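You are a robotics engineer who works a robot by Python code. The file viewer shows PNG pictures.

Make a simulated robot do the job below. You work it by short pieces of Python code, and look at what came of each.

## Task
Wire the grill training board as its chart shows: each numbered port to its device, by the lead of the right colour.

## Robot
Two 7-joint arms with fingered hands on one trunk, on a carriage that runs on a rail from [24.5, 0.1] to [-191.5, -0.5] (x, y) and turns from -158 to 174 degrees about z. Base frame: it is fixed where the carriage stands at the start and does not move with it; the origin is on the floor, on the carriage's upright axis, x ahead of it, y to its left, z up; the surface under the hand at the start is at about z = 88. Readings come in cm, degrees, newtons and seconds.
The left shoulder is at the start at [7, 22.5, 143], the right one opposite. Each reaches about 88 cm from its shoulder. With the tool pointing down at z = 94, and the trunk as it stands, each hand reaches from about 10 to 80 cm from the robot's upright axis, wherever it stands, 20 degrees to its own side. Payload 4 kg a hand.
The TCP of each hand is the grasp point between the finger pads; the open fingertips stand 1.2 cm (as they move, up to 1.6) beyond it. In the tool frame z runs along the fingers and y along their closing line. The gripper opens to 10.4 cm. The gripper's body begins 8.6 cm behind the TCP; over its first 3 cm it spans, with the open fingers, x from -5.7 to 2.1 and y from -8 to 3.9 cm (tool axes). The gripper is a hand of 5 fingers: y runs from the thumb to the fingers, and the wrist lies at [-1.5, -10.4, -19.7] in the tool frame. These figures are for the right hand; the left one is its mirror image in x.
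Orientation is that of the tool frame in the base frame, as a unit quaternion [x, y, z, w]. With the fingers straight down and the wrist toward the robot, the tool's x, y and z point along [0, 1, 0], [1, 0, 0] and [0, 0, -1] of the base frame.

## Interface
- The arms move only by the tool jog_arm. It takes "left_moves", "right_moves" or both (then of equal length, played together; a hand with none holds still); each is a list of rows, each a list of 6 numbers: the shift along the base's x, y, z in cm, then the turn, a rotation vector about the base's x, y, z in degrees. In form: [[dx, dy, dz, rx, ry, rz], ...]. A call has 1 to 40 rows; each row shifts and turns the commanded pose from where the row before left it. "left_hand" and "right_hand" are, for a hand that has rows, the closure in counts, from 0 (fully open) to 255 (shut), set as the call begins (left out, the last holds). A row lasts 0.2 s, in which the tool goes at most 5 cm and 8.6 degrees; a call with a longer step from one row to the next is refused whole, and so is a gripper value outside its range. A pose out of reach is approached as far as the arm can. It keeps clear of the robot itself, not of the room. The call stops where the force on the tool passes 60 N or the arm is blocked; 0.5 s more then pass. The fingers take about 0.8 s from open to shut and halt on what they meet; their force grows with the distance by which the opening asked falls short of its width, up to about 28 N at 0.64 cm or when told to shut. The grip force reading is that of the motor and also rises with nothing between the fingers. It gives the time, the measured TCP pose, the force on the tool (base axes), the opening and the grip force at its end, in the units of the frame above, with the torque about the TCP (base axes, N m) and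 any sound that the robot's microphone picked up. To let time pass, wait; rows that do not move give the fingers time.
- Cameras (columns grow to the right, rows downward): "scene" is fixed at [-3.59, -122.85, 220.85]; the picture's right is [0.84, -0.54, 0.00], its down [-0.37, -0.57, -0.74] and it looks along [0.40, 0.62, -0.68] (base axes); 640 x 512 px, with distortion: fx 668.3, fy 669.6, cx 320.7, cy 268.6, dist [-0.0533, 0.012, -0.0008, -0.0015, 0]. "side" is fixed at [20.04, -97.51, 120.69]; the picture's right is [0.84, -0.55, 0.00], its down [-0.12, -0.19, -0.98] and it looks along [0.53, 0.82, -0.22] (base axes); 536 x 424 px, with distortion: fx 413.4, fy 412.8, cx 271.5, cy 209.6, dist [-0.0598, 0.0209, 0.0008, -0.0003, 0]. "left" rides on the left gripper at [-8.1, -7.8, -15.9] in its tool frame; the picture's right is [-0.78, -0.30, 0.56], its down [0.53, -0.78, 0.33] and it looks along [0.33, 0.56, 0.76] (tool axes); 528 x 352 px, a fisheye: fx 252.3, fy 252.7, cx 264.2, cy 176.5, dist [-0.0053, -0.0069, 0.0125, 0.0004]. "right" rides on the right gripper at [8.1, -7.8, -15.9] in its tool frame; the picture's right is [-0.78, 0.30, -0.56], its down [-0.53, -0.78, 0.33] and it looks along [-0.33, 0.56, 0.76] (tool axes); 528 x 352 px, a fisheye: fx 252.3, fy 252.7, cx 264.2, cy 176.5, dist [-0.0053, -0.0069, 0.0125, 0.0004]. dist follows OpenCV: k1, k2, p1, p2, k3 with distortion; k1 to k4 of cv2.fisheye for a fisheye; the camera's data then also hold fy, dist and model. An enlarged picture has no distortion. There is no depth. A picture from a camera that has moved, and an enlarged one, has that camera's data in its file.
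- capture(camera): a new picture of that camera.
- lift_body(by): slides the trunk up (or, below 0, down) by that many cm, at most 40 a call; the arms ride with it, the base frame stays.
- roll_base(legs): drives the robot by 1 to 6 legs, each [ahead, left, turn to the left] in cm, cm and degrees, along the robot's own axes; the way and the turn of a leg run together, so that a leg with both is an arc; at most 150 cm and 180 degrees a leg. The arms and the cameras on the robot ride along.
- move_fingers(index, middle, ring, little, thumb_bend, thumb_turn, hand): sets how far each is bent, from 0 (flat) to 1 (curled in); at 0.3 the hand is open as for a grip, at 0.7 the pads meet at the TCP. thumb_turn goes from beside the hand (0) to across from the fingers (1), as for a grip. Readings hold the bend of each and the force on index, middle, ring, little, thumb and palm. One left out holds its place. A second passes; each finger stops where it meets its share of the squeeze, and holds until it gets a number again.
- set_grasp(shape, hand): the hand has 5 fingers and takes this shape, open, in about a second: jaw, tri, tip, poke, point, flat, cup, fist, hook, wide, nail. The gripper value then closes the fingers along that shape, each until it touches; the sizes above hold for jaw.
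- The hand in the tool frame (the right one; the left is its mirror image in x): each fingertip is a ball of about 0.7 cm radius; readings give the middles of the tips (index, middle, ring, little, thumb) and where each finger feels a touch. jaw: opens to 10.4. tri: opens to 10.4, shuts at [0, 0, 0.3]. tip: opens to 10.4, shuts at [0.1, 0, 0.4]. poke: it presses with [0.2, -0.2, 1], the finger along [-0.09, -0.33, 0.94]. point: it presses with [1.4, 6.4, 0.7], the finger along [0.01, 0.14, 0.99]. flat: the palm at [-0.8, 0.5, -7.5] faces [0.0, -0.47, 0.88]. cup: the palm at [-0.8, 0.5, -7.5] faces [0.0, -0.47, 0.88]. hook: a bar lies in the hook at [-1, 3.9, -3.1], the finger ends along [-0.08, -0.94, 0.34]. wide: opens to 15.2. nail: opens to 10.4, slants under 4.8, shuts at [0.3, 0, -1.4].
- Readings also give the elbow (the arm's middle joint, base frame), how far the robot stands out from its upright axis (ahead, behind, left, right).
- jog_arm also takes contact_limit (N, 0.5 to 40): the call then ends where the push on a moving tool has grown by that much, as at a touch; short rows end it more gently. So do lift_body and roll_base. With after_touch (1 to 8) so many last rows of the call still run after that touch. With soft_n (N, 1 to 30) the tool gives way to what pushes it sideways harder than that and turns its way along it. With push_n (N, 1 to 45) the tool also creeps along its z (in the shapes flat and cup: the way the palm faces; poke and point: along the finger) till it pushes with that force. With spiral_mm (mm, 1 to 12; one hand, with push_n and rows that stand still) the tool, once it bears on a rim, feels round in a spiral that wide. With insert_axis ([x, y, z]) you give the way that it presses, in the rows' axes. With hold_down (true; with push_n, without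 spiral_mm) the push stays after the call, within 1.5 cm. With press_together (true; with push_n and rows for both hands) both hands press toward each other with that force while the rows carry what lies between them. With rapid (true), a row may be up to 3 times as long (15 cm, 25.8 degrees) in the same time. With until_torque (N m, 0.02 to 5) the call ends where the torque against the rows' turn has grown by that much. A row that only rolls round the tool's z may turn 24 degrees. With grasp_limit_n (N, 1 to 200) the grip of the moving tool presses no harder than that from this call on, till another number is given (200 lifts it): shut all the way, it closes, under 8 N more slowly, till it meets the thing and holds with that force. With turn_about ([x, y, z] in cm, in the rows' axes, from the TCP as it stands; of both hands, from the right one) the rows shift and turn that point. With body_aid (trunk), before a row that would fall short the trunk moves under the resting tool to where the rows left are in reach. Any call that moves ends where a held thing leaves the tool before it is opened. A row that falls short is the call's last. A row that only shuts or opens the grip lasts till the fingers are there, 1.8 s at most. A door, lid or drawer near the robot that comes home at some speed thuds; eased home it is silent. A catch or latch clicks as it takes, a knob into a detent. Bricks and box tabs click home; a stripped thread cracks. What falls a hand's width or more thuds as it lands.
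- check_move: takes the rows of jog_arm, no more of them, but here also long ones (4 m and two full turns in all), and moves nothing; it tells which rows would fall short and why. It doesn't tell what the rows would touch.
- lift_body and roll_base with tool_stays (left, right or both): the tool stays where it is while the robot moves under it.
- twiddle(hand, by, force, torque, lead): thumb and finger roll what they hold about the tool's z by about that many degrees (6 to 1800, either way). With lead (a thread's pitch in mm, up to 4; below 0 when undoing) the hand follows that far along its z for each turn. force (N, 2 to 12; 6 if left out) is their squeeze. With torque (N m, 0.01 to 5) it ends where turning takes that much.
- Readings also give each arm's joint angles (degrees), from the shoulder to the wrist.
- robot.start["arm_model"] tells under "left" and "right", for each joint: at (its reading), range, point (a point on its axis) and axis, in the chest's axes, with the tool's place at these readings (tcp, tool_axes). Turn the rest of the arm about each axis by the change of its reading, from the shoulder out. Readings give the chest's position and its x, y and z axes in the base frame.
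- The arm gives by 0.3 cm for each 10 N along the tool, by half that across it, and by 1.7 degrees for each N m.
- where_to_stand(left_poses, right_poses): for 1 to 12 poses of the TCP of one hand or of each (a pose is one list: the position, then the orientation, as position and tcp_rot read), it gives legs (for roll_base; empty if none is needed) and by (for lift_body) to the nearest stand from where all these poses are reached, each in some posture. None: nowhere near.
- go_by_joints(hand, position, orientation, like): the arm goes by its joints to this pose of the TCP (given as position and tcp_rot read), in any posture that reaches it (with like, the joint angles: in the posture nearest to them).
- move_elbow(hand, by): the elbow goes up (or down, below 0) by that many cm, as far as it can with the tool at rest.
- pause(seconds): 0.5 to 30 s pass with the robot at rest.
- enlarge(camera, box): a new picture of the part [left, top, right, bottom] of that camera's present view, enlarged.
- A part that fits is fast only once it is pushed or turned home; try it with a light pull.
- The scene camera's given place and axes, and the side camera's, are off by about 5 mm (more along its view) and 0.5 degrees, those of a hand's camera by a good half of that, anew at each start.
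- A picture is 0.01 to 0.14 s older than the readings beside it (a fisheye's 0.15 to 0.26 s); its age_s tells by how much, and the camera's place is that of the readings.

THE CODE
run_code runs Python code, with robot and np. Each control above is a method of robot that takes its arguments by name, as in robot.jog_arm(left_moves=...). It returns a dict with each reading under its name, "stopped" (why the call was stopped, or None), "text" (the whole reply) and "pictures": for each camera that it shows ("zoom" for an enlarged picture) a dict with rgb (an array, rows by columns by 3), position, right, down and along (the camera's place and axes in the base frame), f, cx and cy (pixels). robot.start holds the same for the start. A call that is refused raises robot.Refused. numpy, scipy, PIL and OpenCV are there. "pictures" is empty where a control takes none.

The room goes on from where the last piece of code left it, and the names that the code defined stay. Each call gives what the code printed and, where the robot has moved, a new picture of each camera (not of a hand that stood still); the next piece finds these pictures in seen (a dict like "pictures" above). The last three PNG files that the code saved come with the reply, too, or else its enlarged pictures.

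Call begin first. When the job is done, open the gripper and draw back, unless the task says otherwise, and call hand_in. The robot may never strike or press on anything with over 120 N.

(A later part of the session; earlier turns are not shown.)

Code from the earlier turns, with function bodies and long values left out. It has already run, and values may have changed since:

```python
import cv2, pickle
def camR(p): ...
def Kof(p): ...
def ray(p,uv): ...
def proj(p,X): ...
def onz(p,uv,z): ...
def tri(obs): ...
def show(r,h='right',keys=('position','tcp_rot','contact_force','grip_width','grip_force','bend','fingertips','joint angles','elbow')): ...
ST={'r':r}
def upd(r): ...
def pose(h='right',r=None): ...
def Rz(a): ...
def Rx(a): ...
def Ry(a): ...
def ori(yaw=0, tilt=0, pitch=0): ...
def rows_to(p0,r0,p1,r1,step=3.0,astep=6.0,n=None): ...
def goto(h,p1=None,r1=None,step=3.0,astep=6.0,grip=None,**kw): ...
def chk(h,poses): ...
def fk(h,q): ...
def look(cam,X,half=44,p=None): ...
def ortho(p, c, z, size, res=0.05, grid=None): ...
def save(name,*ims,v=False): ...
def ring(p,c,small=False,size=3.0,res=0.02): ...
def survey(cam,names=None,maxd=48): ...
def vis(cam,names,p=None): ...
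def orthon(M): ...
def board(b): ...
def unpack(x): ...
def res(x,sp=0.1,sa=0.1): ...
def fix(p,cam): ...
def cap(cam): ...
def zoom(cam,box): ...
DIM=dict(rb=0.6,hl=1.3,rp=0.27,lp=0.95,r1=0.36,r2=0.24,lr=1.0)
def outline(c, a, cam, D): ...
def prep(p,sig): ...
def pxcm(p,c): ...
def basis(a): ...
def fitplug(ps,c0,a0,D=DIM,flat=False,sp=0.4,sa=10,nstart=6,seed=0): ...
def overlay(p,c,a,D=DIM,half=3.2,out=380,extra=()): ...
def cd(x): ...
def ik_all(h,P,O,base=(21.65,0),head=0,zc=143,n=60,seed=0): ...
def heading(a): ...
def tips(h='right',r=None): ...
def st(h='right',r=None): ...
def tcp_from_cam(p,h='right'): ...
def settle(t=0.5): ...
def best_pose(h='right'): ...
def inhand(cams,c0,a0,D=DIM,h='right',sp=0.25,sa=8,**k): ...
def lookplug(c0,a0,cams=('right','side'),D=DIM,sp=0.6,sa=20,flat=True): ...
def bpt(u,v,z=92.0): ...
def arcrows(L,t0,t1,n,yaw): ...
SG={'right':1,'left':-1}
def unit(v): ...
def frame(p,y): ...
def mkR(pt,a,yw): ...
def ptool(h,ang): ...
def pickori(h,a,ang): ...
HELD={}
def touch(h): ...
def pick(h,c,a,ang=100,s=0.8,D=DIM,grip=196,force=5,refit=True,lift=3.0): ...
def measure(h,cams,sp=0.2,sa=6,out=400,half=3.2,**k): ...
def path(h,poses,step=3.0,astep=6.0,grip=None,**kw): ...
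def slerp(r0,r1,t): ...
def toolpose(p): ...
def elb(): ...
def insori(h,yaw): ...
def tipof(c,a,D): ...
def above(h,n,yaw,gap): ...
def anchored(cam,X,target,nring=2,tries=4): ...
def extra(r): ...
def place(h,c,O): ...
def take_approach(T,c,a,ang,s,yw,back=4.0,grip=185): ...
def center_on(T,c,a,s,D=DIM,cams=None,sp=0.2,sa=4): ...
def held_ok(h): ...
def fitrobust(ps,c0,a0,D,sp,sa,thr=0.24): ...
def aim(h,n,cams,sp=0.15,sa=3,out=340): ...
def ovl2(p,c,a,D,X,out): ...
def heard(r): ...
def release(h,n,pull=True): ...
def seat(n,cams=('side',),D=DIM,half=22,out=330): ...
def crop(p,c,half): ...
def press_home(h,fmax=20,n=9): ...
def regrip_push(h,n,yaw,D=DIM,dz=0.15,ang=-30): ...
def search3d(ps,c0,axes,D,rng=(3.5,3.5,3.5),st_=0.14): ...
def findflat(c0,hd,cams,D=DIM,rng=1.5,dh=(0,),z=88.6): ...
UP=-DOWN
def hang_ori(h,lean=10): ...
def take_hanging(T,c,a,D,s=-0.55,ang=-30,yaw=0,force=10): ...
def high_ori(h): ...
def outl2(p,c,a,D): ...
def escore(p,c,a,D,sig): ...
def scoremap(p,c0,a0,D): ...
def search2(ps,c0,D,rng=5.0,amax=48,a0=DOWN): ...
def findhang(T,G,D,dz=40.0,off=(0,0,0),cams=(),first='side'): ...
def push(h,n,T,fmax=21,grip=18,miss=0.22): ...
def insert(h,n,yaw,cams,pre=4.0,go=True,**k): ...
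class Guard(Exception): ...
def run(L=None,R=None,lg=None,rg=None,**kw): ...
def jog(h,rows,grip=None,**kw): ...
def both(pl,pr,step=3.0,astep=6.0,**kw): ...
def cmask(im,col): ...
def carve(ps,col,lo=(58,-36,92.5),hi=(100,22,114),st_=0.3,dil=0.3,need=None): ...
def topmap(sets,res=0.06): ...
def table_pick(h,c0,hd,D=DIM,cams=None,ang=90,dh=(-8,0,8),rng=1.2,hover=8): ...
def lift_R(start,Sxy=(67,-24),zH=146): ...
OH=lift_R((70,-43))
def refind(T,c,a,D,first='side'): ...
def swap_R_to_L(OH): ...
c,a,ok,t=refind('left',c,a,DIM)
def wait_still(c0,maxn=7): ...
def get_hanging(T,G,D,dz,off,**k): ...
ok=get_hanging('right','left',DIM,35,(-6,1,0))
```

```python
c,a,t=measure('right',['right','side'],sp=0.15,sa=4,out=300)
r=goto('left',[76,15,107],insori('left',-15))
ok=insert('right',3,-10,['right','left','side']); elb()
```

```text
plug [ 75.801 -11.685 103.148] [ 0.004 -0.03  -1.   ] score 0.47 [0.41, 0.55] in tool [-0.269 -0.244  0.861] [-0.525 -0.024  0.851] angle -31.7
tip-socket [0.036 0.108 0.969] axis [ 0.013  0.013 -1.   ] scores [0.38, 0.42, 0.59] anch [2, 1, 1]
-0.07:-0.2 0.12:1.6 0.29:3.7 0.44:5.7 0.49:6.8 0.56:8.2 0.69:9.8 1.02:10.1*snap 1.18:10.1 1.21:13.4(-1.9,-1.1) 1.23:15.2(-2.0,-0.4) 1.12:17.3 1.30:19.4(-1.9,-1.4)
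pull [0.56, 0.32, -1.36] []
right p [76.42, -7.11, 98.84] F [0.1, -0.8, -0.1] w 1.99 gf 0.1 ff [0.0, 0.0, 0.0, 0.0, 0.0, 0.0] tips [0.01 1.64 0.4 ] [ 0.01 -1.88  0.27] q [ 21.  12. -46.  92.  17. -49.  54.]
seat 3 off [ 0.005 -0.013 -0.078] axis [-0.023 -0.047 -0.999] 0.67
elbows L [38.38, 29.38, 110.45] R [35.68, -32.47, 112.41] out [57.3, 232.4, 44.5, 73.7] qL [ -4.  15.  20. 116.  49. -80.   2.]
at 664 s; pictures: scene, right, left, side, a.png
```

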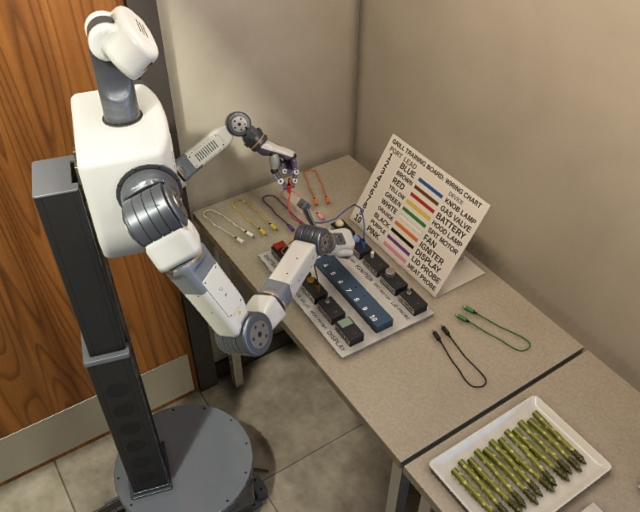

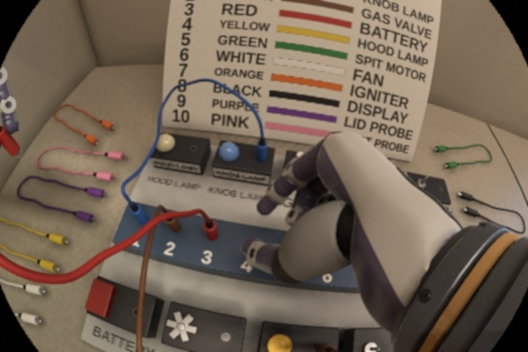

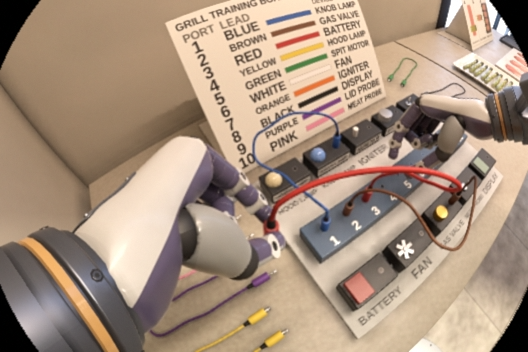

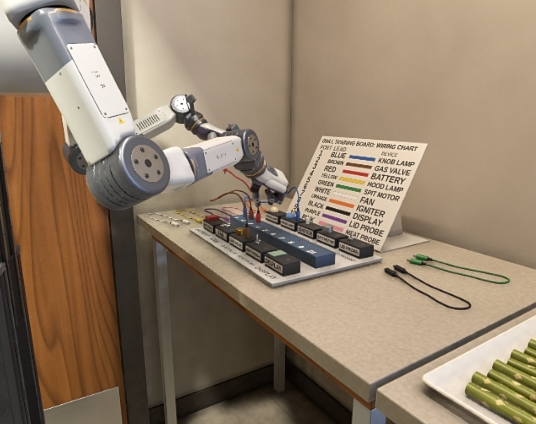

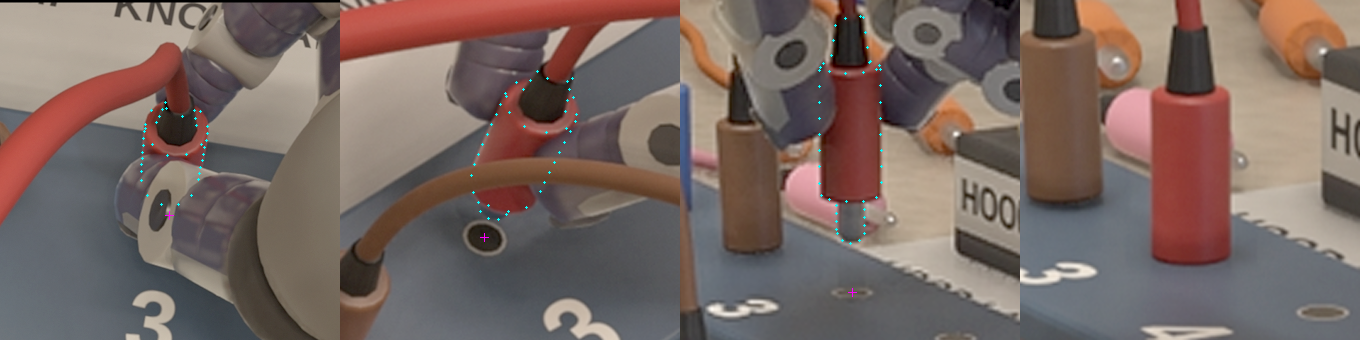

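```python
r=path('right',[([76,-14,104],ori(-5,32)),([72,-26,106],ori(5,40))],grip=185)
c,a,t=measure('left',['left','side','right'],sp=0.15,sa=4,out=300)
r=goto('left',*above('left','battery',-20,9)); elb()
ok=insert('left','battery',-20,['left','right','side']); elb()
```

```text
plug [ 75.636  14.845 105.971] [ 0.022  0.051 -0.998] score 0.46 [0.34, 0.57, 0.49] in tool [ 0.315 -0.382  0.884] [ 0.542 -0.036  0.84 ] angle 32.8
elbows L [32.91, 28.45, 110.42] R [31.62, -47.88, 120.08] out [59.6, 232.4, 35.3, 73.7] qL [-13.  12.   4. 123.  42. -69.   9.]
tip-socket [ 0.08  -0.217  0.704] axis [-0.004  0.009 -1.   ] scores [0.37, 0.41, 0.54] anch [1, 1, 1]
0.02:0.1 0.29:1.0 0.42:3.4 0.60:5.4 0.74:7.6 0.79:9.8 0.83:12.7 1.11:9.1*snap 1.29:13.1(-1.6,0.8) 1.34:17.1(-2.4,0.9) 1.26:19.4(-1.6,1.2)
pull [1.3, -1.34, -0.58] []
left p [69.52, 8.71, 98.76] F [0.4, 0.1, 0.3] w 2.03 gf 0.1 ff [0.0, 0.1, 0.0, 0.0, 0.0, 0.1] tips [-0.02  1.79  0.36] [ 0.07 -1.71  0.27] q [-14.   6.  14. 113.  48. -70.  -8.]
seat battery off [-0.008  0.018 -0.017] axis [-0.012 -0.03  -0.999] 0.58
elbows L [31.69, 25.68, 109.83] R [31.62, -47.81, 120.2] out [59.6, 232.4, 39.1, 73.7] qL [-14.   6.  14. 113.  48. -70.  -8.]
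at 692 s; pictures: scene, right, left, side, a.png
```

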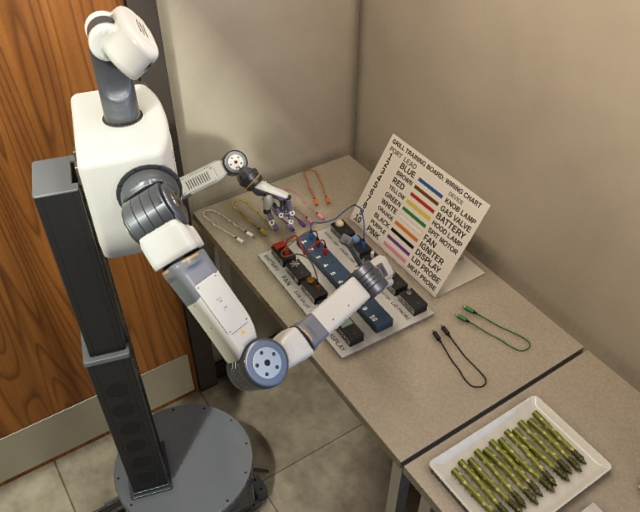

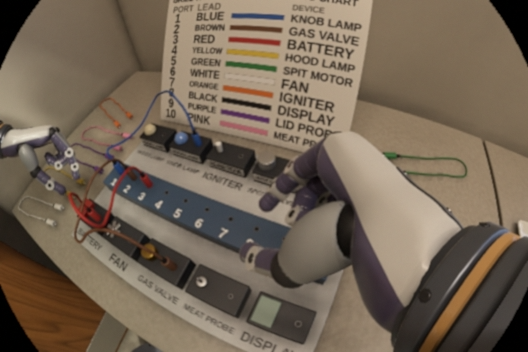

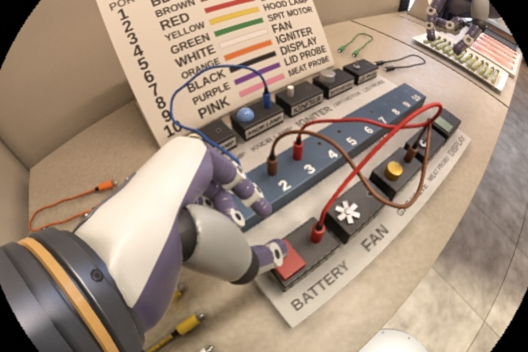

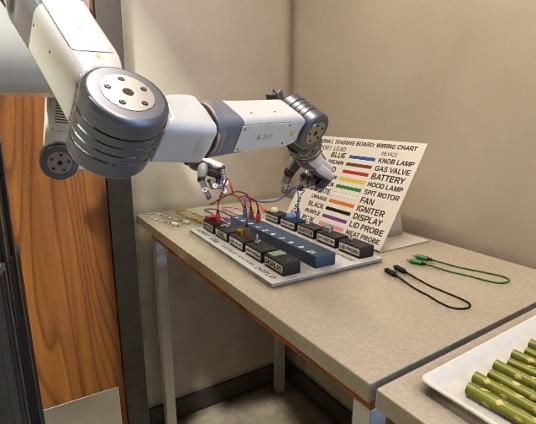

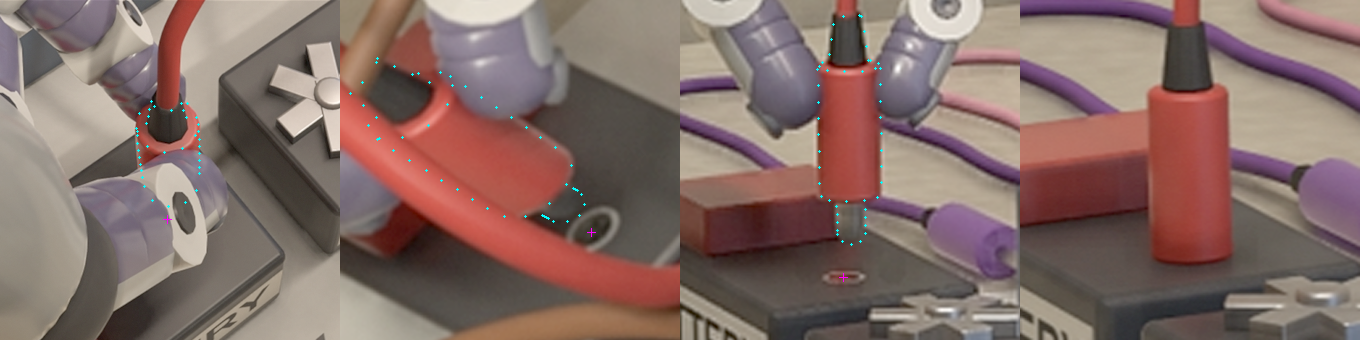

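```python
r=goto('left',[76,11,110],ori(0,-25),grip=185); r=goto('right',[72,-18,112],ori(0,10)); r=settle(); elb()
C0=np.array([70,-4,97.]); zl_=look('left',C0,100); zr_=look('right',C0,100)
save('a.png',ortho(zl_,(72,-4),99,(32,32),0.055,4),ortho(zr_,(72,-4),99,(32,32),0.055,4),look('side',C0,55)['rgb'])
```

```text
goto residual [ 0.34 -0.02 -0.22] 0.3
elbows L [39.48, 27.56, 110.06] R [40.14, -43.59, 120.62] out [56.4, 232.4, 36.8, 73.7] qL [ -1.  14.   9. 126.  26. -83.  27.]
at 697 s; pictures: scene, right, left, side, a.png
```

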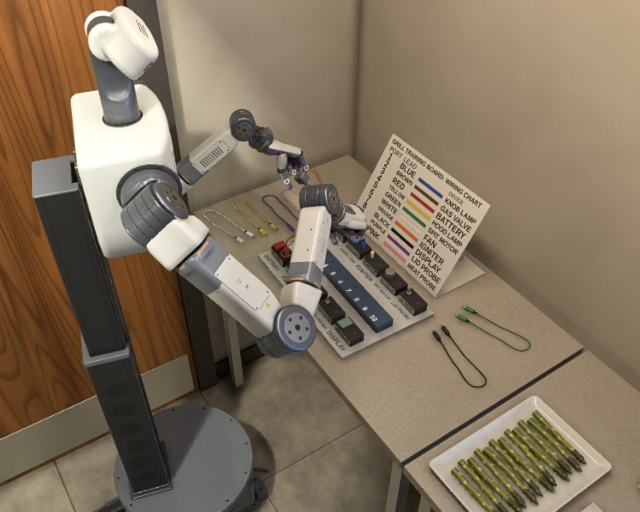

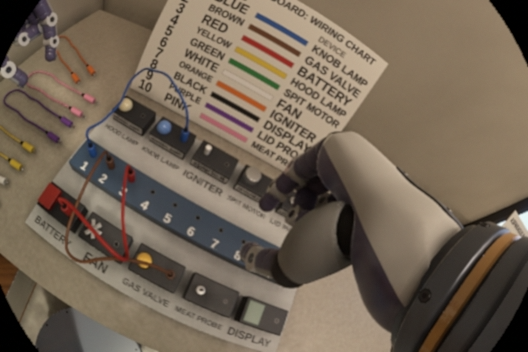

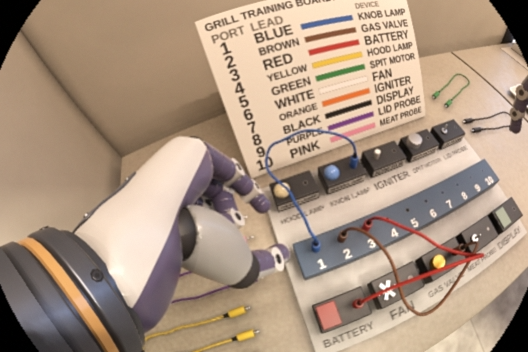

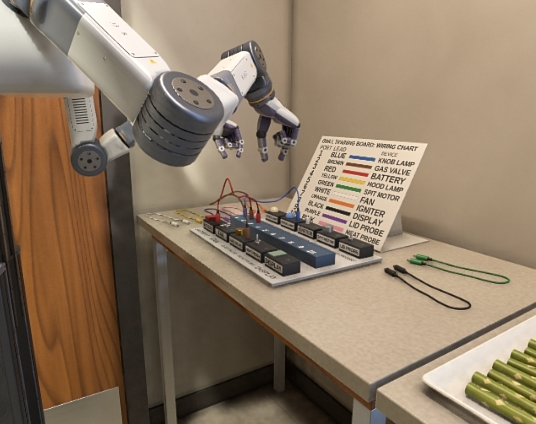

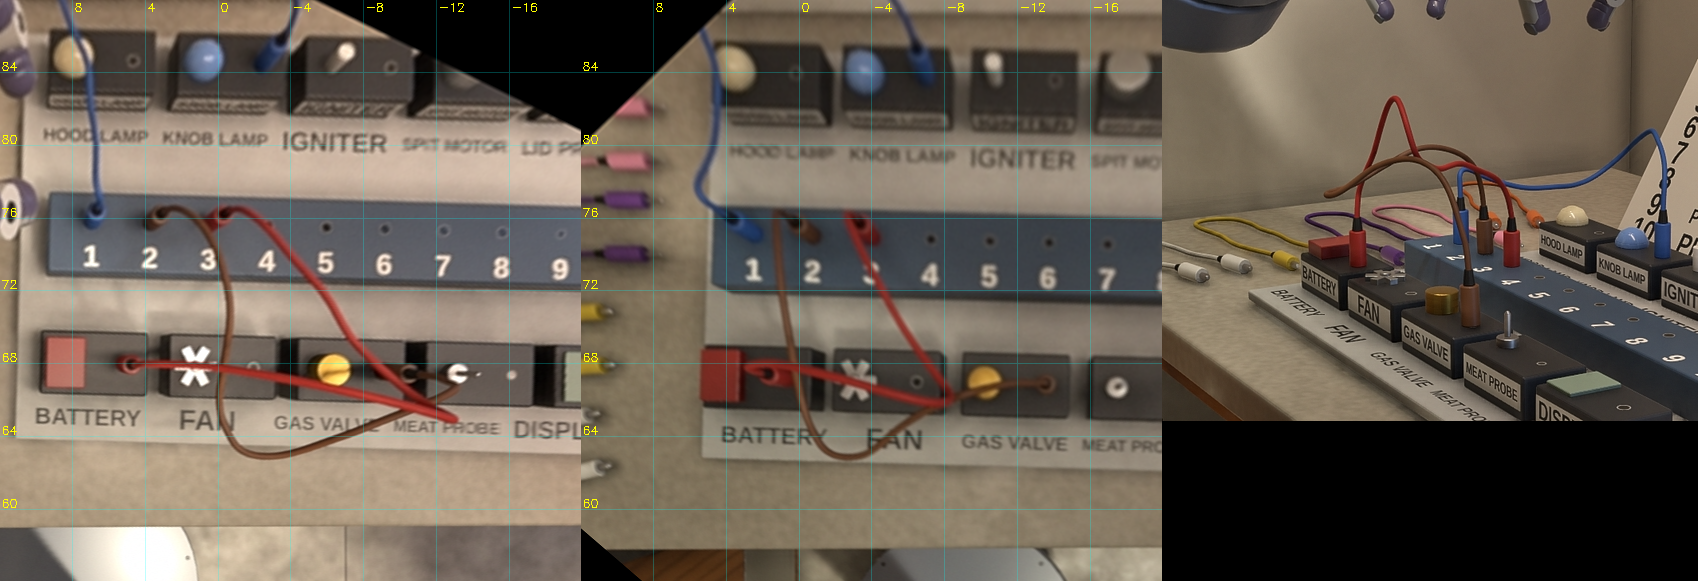

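```python
r=goto('left',[86,15,110],ori(0,-10))
O=ori(0,0); r=goto('right',[67,-15,109],O,grip=240); r=goto('right',[67,-13,103],O,step=1.5,contact_limit=3)
for P in([66,-4,102.6],[65.5,4,102.3],[65,11,100]):
    r=goto('right',P,O,step=1.0,contact_limit=2.5)
    if r['stopped']: break
r=settle(0.5); i0=look('side',C0,55)['rgb']
r=goto('right',pose()[0]+[0,0,11],O); r=goto('right',[72,-18,113],ori(0,10)); r=settle(1)
zr_=look('right',C0,100); save('a.png',i0,look('side',C0,55)['rgb'],ortho(zr_,(72,-2),99,(32,32),0.065,4))
```

```text
goto residual [0.16 0.07 0.41] 0.5
at 722 s; pictures: scene, right, left, side, a.png
```

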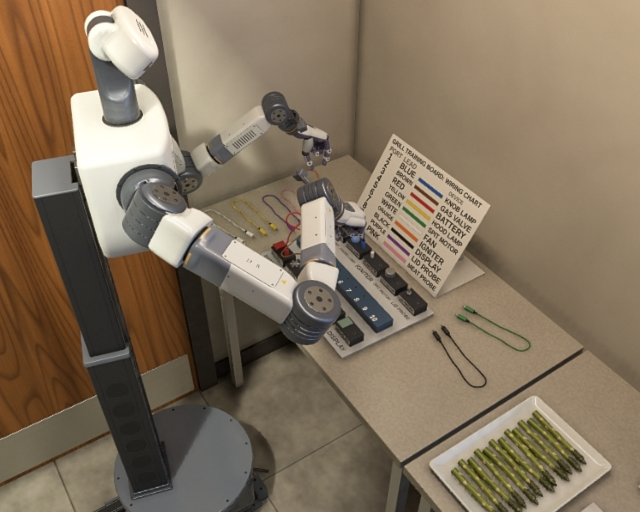

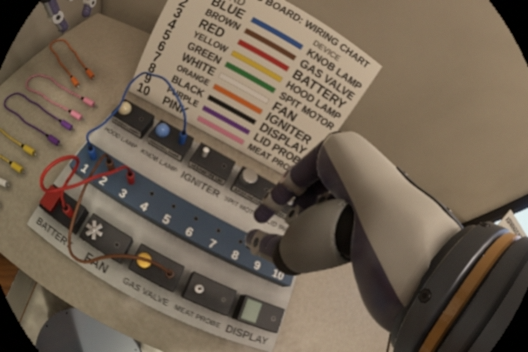

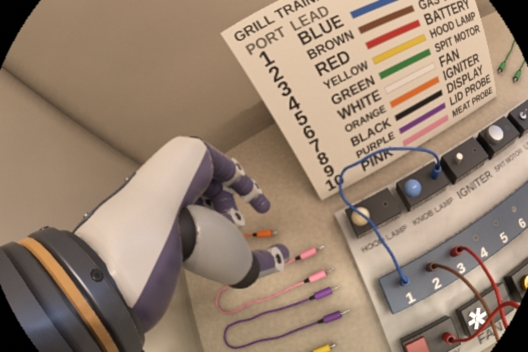

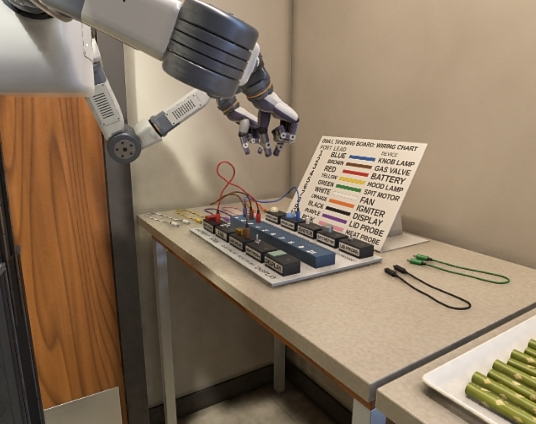

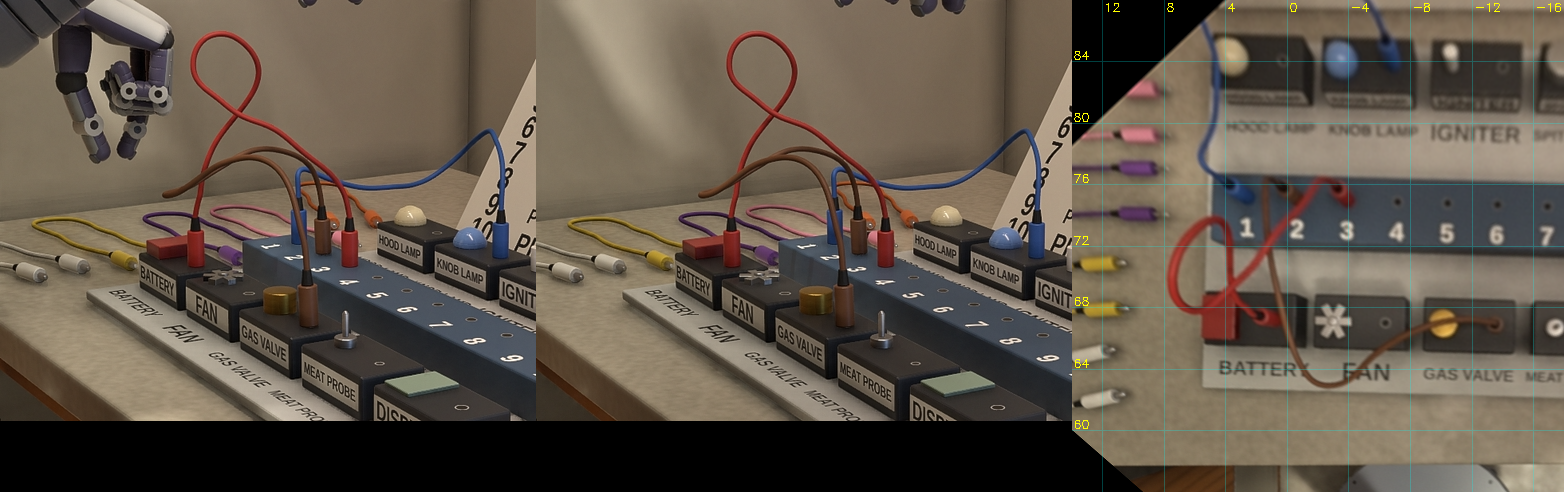

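```python
O=ori(70,0); r=goto('right',[68,-12,112],O,grip=240); r=goto('right',[68,-10,102.6],O,step=1.5,contact_limit=3)
for P in([67.5,0,102.3],[67,7,101],[66.5,11,97]):
    r=goto('right',P,O,step=1.0,contact_limit=2.5)
    if r['stopped']: break
r=settle(0.5); i0=look('side',C0,55)['rgb']
r=goto('right',pose()[0]+[-1,0,13],O); r=goto('right',[72,-18,113],ori(0,10)); r=upd(robot.move_elbow(hand='right',by=-10)); r=settle(1)
zr_=look('right',C0,100); save('a.png',i0,look('side',C0,55)['rgb'],ortho(zr_,(72,0),99,(32,32),0.075,4))
```

```text
at 747 s; pictures: scene, side, a.png
```

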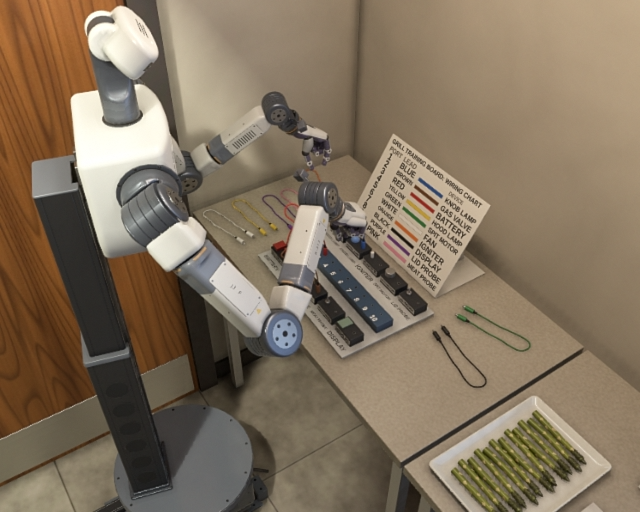

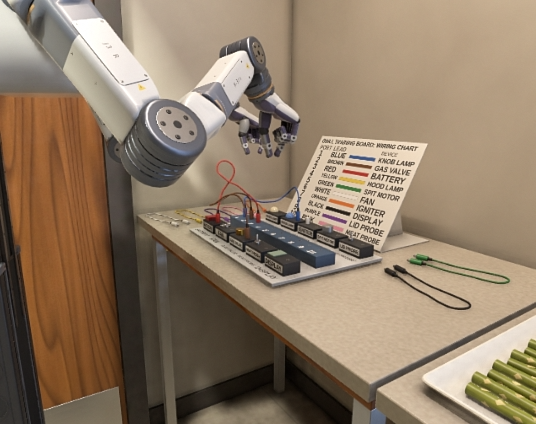

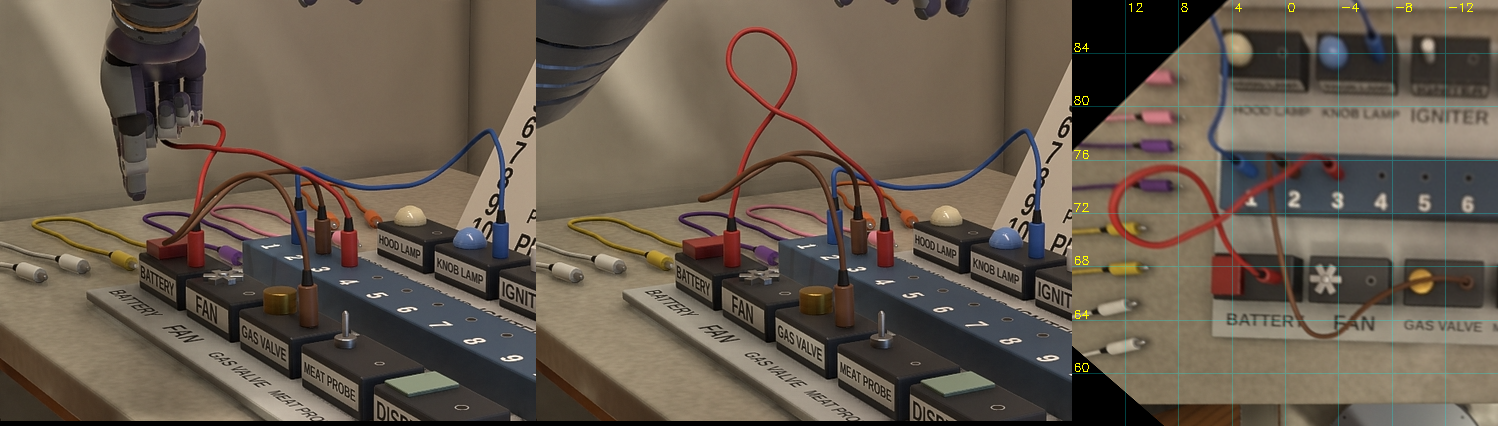

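```python
def drive_to(x,hd=None,**kw):
    X,Y,H=ST['r']['robot x, y, heading']; X=ST['r']['chest position'][0]; legs=[]
    if abs(x-X)>0.7:
        d=Rz(-H).apply([x-X,0,0]); legs.append([float(d[0]),float(d[1]),0.0])
    if hd is not None and abs(hd-H)>1: legs.append([0.0,0.0,float(hd-H)])
    if legs:
        r=upd(robot.roll_base(legs=legs,**kw)); print('base',r['robot x, y, heading'],r['stopped'],'L',r['left_position'],'R',r['right_position'],r['left_elbow'])
r=goto('right',[76,-28,112],ori(0,25),grip=180); r=goto('left',[86,16,114],ori(0,0),grip=196)
drive_to(9.5)
r=goto('left',[73,19,103],ori(0,0)); elb()
ok=table_pick('left',[73.1,21.3],-92,cams=['left'],hover=7); elb()
```

```text
base [9.34, -0.3, -14.7] None L [71.4, 15.9, 114.01] R [61.71, -27.8, 111.94] [38.4, 29.32, 114.64]
elbows L [32.92, 24.83, 111.12] R [22.02, -43.81, 118.29] out [63.4, 218.4, 41.2, 70.0] qL [ 13.  12.   8. 100.   6. -78.   8.]
plug [73.08  20.568 88.6  ] heading -89.1 score 0.52
STOPPED: stopped in row 6 (left hand): the force on the tool changed by as much as was asked; the commanded pose now li
left p [73.01, 20.39, 89.35] F [1.3, 0.6, 1.1] w 2.42 gf 0.0 ff [1.1, 0.0, 0.0, 0.1, 0.0, 0.0] tips [0.09 1.92 0.43] [ 0.01 -2.04  0.26] q [  9.  12.   6.  80.   6. -54.   9.]
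left p [73.02, 20.4, 89.37] F [0.37, 0.06, 0.92] w 0.65 gf 6.1 ff [6.2, 0.1, 0.0, 0.1, 5.6, 0.0] tips [-0.17  0.93  0.39] [ 0.04 -1.34  0.36] q [  9.  12.   6.  80.   6. -54.   9.]
[[-0.07, 0.45, 0.58], None, None, None, [-0.03, -0.77, 0.51]]
left p [73.09, 20.36, 92.3] F [-0.2, -0.26, -0.09] w 0.64 gf 6.2 ff [5.4, 0.0, 0.0, 0.1, 5.4, 0.0] tips [-0.17  0.93  0.39] [ 0.04 -1.34  0.36] q [  9.  13.   6.  86.   6. -59.   9.]
plug [72.735 20.547 91.482] [-0.012 -1.     0.003] score 0.47 [0.48] in tool [ 0.163 -0.39   0.745] [-1.    -0.021 -0.001] angle -90.1
elbows L [30.92, 25.82, 110.58] R [21.77, -44.16, 118.33] out [63.4, 218.5, 42.7, 70.0] qL [  9.  13.   6.  86.   6. -59.   9.]
at 768 s; pictures: scene, right, left, side, a.png
```

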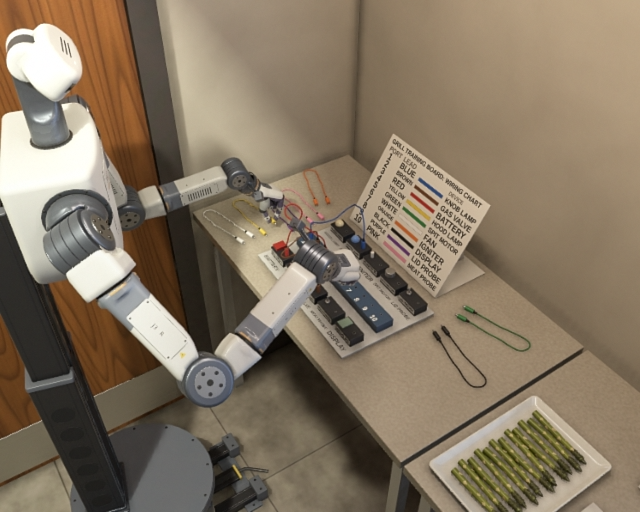

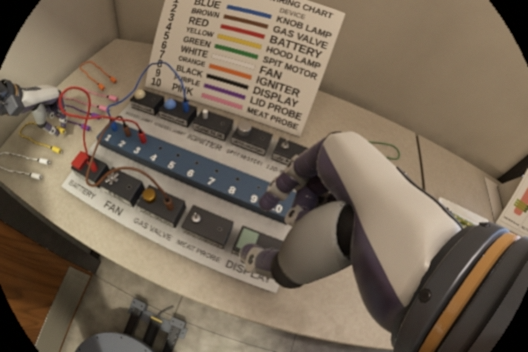

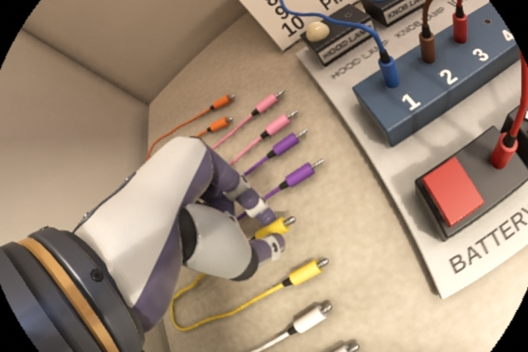

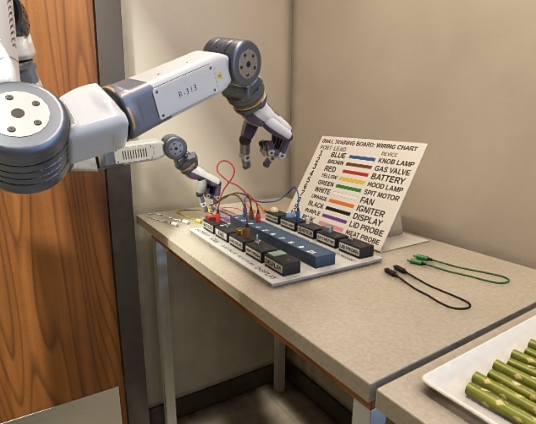

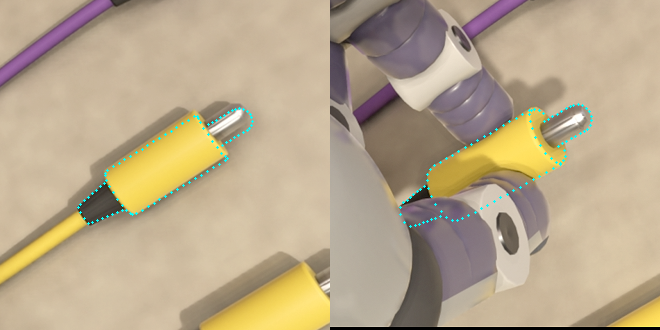

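```python
def lift_L(start,Sxy=(68,-22),zH=147):
    x,y=start; OH=hang_ori('left',15)
    r=path('left',[([x,y,106],ori(0,0,25)),([x+1,y-1,124],ori(0,0,55)),([x+2,y-3,152],ori(0,0,70))],step=2.0,astep=5); elb()
    r=path('left',[([x,-6,152],slerp(ori(0,0,70),OH,0.6)),([Sxy[0],Sxy[1],zH],OH)],step=1.2,astep=4); elb(); st('left'); return OH
r=goto('right',[67,-36,108],ori(0,30),grip=180)
OH=lift_L((73,20))
r=goto('right',[67,-33,108],ori(0,30))
ok=get_hanging('right','left',DIM,39.6,(0,1,0)); print(ok)
```

```text
STOPPED: stopped in row 2 (left hand): the held thing left the tool; the commanded pose is now the measured one
Traceback (most recent call last):
  File "code80", line 4, in lift_L
    r=path('left',[([x,y,106],ori(0,0,25)),([x+1,y-1,124],ori(0,0,55)),([x+2,y-3,152],ori(0,0,70))],step=2.0,astep=5); elb()
  File "code36", line 7, in path
    r=jog(h,rows[i:i+40],grip,**kw)
  File "code66", line 32, in jog
    return run(L=rows,lg=grip,**kw) if h=='left' else run(R=rows,rg=grip,**kw)
           ~~~^^^^^^^^^^^^^^^^^^^^^
  File "code66", line 24, in run
    if 'blocked' in r['stopped'] or 'left the tool' in r['stopped']: raise Guard(r['stopped'])
                                                                     ^^^^^^^^^^^^^^^^^^^^^^^^^
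Guard: stopped in row 2 (left hand): the held thing left the tool; the commanded pose is now the measured one
at 782 s; pictures: scene, right, left, side
```

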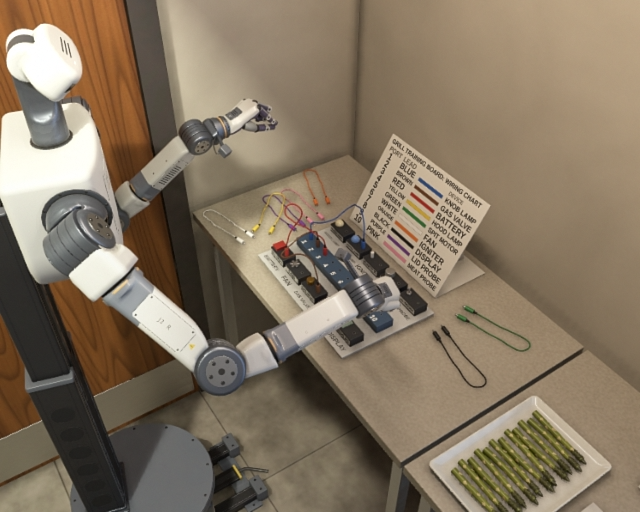

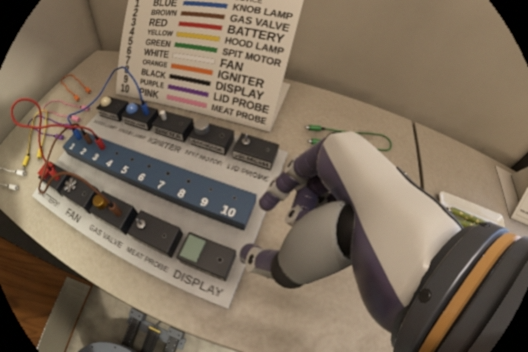

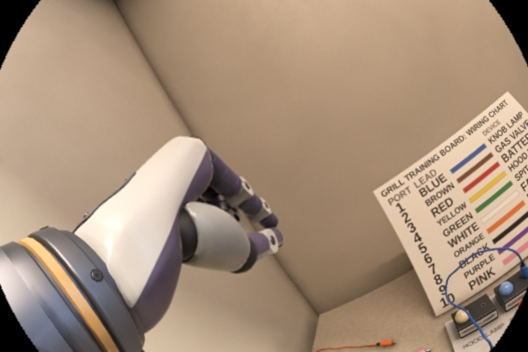

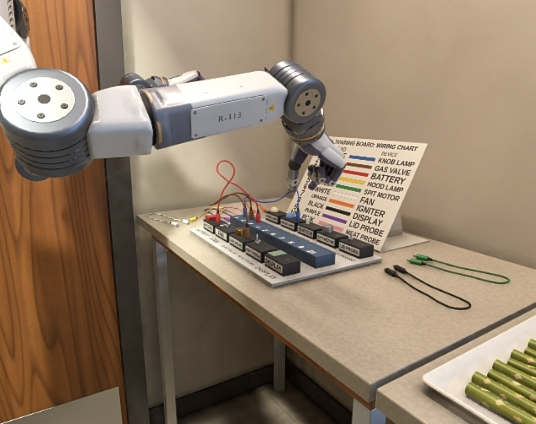

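```python
HELD.pop('left',None); print(pose('left')[0], heard(ST['r']))
r=goto('left',[72,18,108],ori(0,-10),grip=196); r=settle(); elb()
z=look('left',[76,22,88.5],90); z2=look('scene',[76,25,88.5],60)
save('a.png',ortho(z,(77,24),88.5,(44,32),0.055,4),ortho(z2,(77,26),88.5,(44,32),0.055,4))
```

```text
[ 74.06  18.8  125.83] ['heard: thud']
elbows L [33.96, 28.94, 112.63] R [24.98, -43.83, 119.83] out [70.7, 218.5, 41.6, 69.9] qL [ 13.  20.   7. 106.  20. -83.  17.]
at 792 s; pictures: scene, left, side, a.png
```

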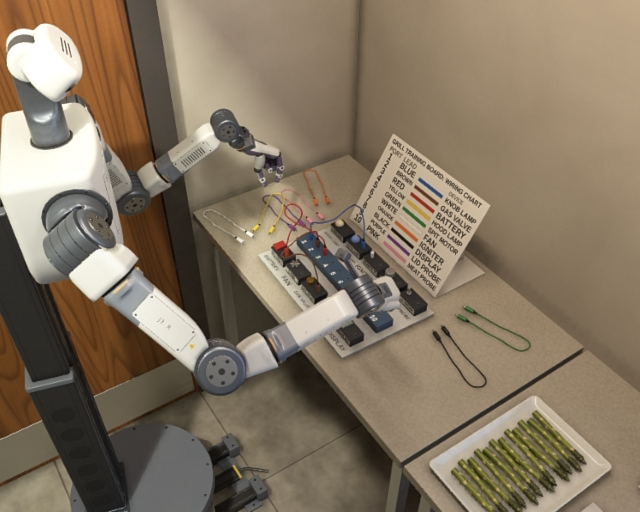

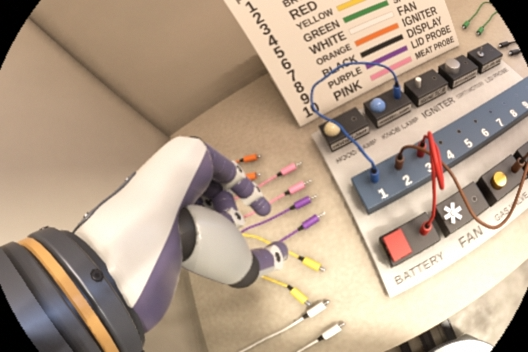

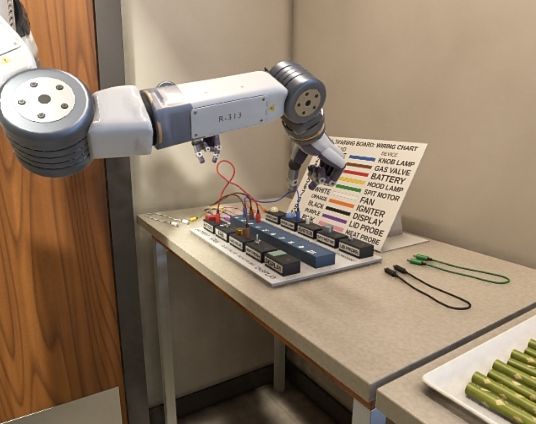

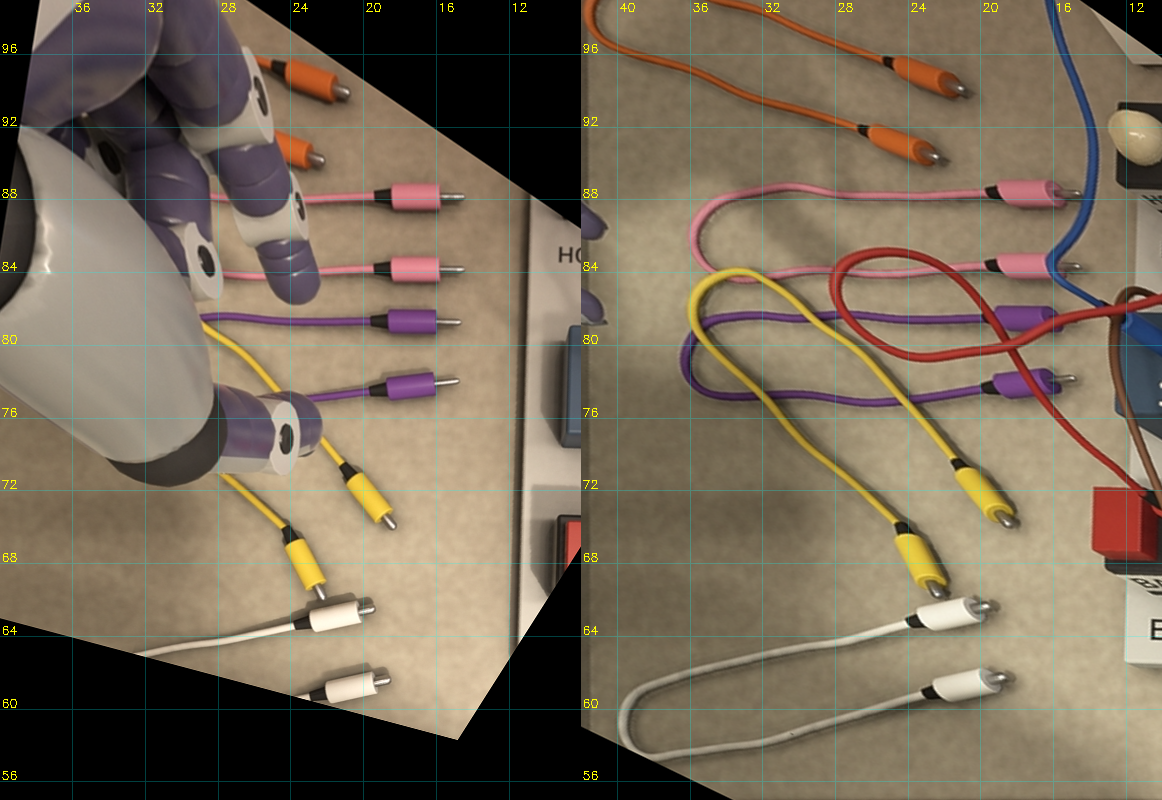

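```python
def nail_pick(h,c0,hd,D=DIM,cams=None,dh=(-8,0,8),rng=1.2,ang=90,hover=7,s=0.0):
    a0=Rz(hd).apply([1,0,0]); O=pickori(h,a0,ang)
    r=goto(h,np.r_[c0[:2],88.6+hover]-O.apply([SG[h]*3,0,0]),O,grip=150)
    r=upd(robot.set_grasp(shape='nail',hand=h)); r=jog(h,[[0]*6]*4,grip=198); r=settle()
    c,a,t=findflat(c0,hd,cams or [h],D,rng=rng,dh=dh); O=pickori(h,a,ang)
    f=np.array(ST['r'][h+'_fingertips']); mid=(f[0]+f[4])/2; print('tips',f[0],f[4],ST['r'][h+'_grip_width'])
    r=goto(h,c+s*a-O.apply(mid)+[0,0,2.2],O,step=2); r=settle()
    z=look(h,c,44); c,a,sc=fitplug([z],c,a,D,flat=True,sp=0.12,sa=3,nstart=3); P,R=toolpose(z); d=c+s*a-(P+R.apply(mid)); print('refit',c,round(sc,2),d)
    r=jog(h,[[d[0],d[1],d[2]+0.7,0,0,0]])
    r=jog(h,[[0,0,-0.12,0,0,0]]*9,contact_limit=2.5); st(h)
    r=jog(h,[[0]*6]*3,push_n=3); st(h)
    r=jog(h,[[0]*6]*5,grip=255,grasp_limit_n=5,push_n=3); st(h); print(touch(h))
    r=jog(h,[[0,0,0.8,0,0,0]]*4); r=settle(); st(h); print(touch(h))
    f=np.array(ST['r'][h+'_fingertips']); HELD[h]=((f[0]+f[4])/2+[0,0,0.1]-s*ptool(h,ang),ptool(h,ang),D)
    c1,a1,t2=measure(h,[h],out=330,sp=0.2,sa=4); save('a.png',*t,*t2); return held_ok(h)
ok=nail_pick('left',[71.6,19.7],-143); elb()
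if ok:
    r=settle(8); st('left'); c1,a1,t2=measure('left',['left'],out=330,sp=0.1,sa=3); save('b.png',*t2)
```

```text
plug [71.976 19.678 88.6  ] heading -141.2 score 0.59
tips [-0.32  1.89 -1.38] [-0.2  -1.91 -1.52] 2.36
refit [71.818 19.812 88.6  ] 0.55 [-0.058  0.128 -1.88 ]
STOPPED: stopped in row 3 (left hand): the force on the tool changed by as much as was asked; the commanded pose now li
left p [72.04, 19.92, 87.98] F [-0.3, -0.7, -0.3] w 2.52 gf 0.1 ff [0.1, 0.0, 0.1, 0.1, 0.1, 0.0] tips [-0.32  1.89 -1.38] [-0.29 -1.97 -1.57] q [ 16.  20.   7.  65.  49. -63. -60.]
left p [72.09, 19.88, 87.73] F [0.02, -0.38, 0.94] w 2.42 gf 0.1 ff [0.0, 0.0, 0.0, 0.1, 0.1, 0.0] tips [-0.32  1.89 -1.38] [-0.18 -2.   -1.52] q [ 16.  20.   7.  64.  49. -63. -61.]
left p [72.14, 20.06, 87.59] F [-0.12, -0.07, 2.8] w 0.72 gf 5.0 ff [5.0, 0.0, 0.0, 0.1, 5.5, 0.0] tips [-0.32  0.83 -1.38] [-0.3  -1.3  -1.64] q [ 16.  20.   7.  64.  49. -62. -61.]
[[-0.15, 0.46, -1.03], None, None, None, [-0.12, -0.74, -1.17]]
left p [72.08, 19.9, 90.57] F [0.16, -0.07, -0.02] w 0.67 gf 4.4 ff [3.2, 0.0, 0.0, 0.0, 3.2, 0.0] tips [-0.32  0.83 -1.38] [-0.2  -1.29 -1.49] q [ 15.  21.   7.  70.  48. -66. -56.]
[[-0.26, 0.42, -1.13], None, None, None, [-0.21, -0.73, -1.14]]
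plug [71.546 20.09  91.47 ] [-0.797 -0.603 -0.027] score 0.58 [0.56] in tool [-0.283 -0.479 -0.97 ] [-0.999 -0.025  0.033] angle -88.1
elbows L [34.89, 29.12, 113.05] R [24.98, -43.83, 119.83] out [70.6, 218.5, 48.8, 70.0] qL [ 15.  21.   7.  70.  48. -66. -56.]
left p [72.08, 19.9, 90.57] F [0.0, 0.03, -0.16] w 0.66 gf 5.5 ff [4.2, 0.1, 0.0, 0.0, 4.3, 0.1] tips [-0.32  0.83 -1.38] [-0.26 -1.25 -1.44] q [ 15.  21.   7.  70.  48. -66. -56.]
plug [71.534 20.104 91.451] [-0.776 -0.629 -0.044] score 0.59 [0.56] in tool [-0.29  -0.502 -0.95 ] [-0.999  0.009  0.05 ] angle -87.1
at 823 s; pictures: scene, left, side, a.png, b.png
```

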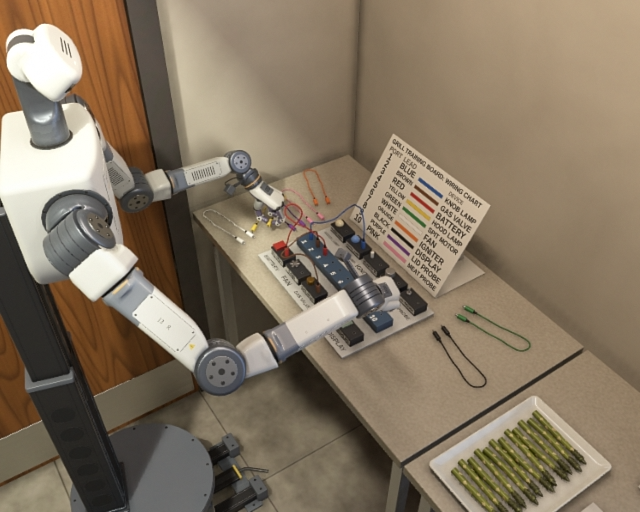

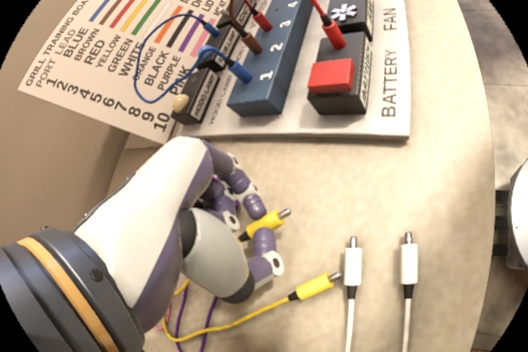

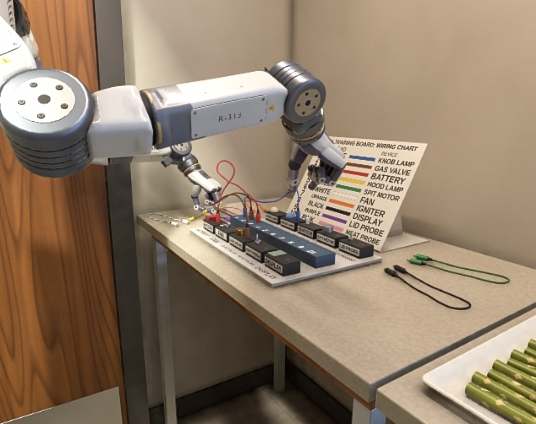

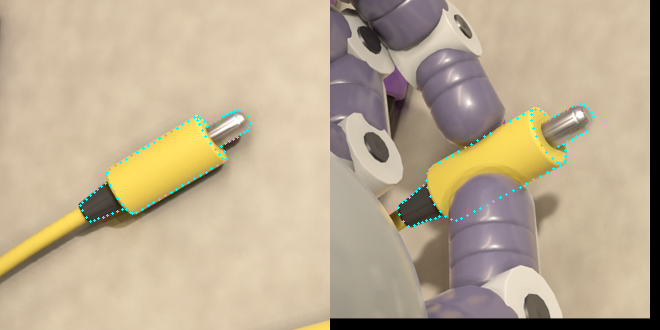

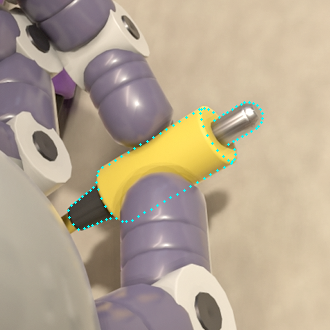

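```python
def lift_L1(start):
    x,y=start
    r=path('left',[([x+1,y+2,100],ori(0,-28)),([x+2,y+3,111],ori(30,-58)),([x+3,y+2,121],ori(55,-78))],step=2.0,astep=5); r=settle(); elb(); st('left'); print(touch('left'))
    c1,a1,t=measure('left',['left'],out=330,sp=0.12,sa=6); return t
def lift_L2(start,Sxy=(68,-22),zH=147):
    x,y=start; ct,at,D=HELD['left']; O1=mkR(at,Rz(55).apply(Rx(10).apply(UP)),Rz(55).apply([1,0,0])); OH=hang_ori('left',12)
    r=path('left',[([x+3,y,153],O1)],step=2.0,astep=5); elb()
    r=path('left',[([x,-6,153],slerp(O1,OH,0.5)),([Sxy[0],Sxy[1],zH],OH)],step=1.2,astep=4); elb(); st('left'); return OH
t=lift_L1((72,20)); save('a.png',*t)
```

```text
elbows L [24.68, 21.88, 109.11] R [24.98, -43.83, 119.83] out [70.6, 218.5, 45.2, 70.0] qL [  0.   3.  22. 119.   7. -40.  79.]
left p [75.07, 22.0, 121.04] F [-0.03, -0.24, -0.34] w 0.59 gf 4.4 ff [4.3, 0.1, 0.0, 0.0, 4.3, 0.0] tips [-0.42  0.78 -1.48] [-0.16 -1.29 -1.43] q [  0.   3.  22. 119.   7. -40.  79.]
[[-0.13, 0.42, -0.95], None, None, None, [-0.26, -0.87, -1.09]]
plug [ 74.101  22.309 121.551] [ 0.218 -0.207  0.954] score 0.48 [0.46] in tool [-0.312 -0.43  -1.005] [-0.994 -0.047  0.095] angle -84.6
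at 843 s; pictures: scene, left, side, a.png
```

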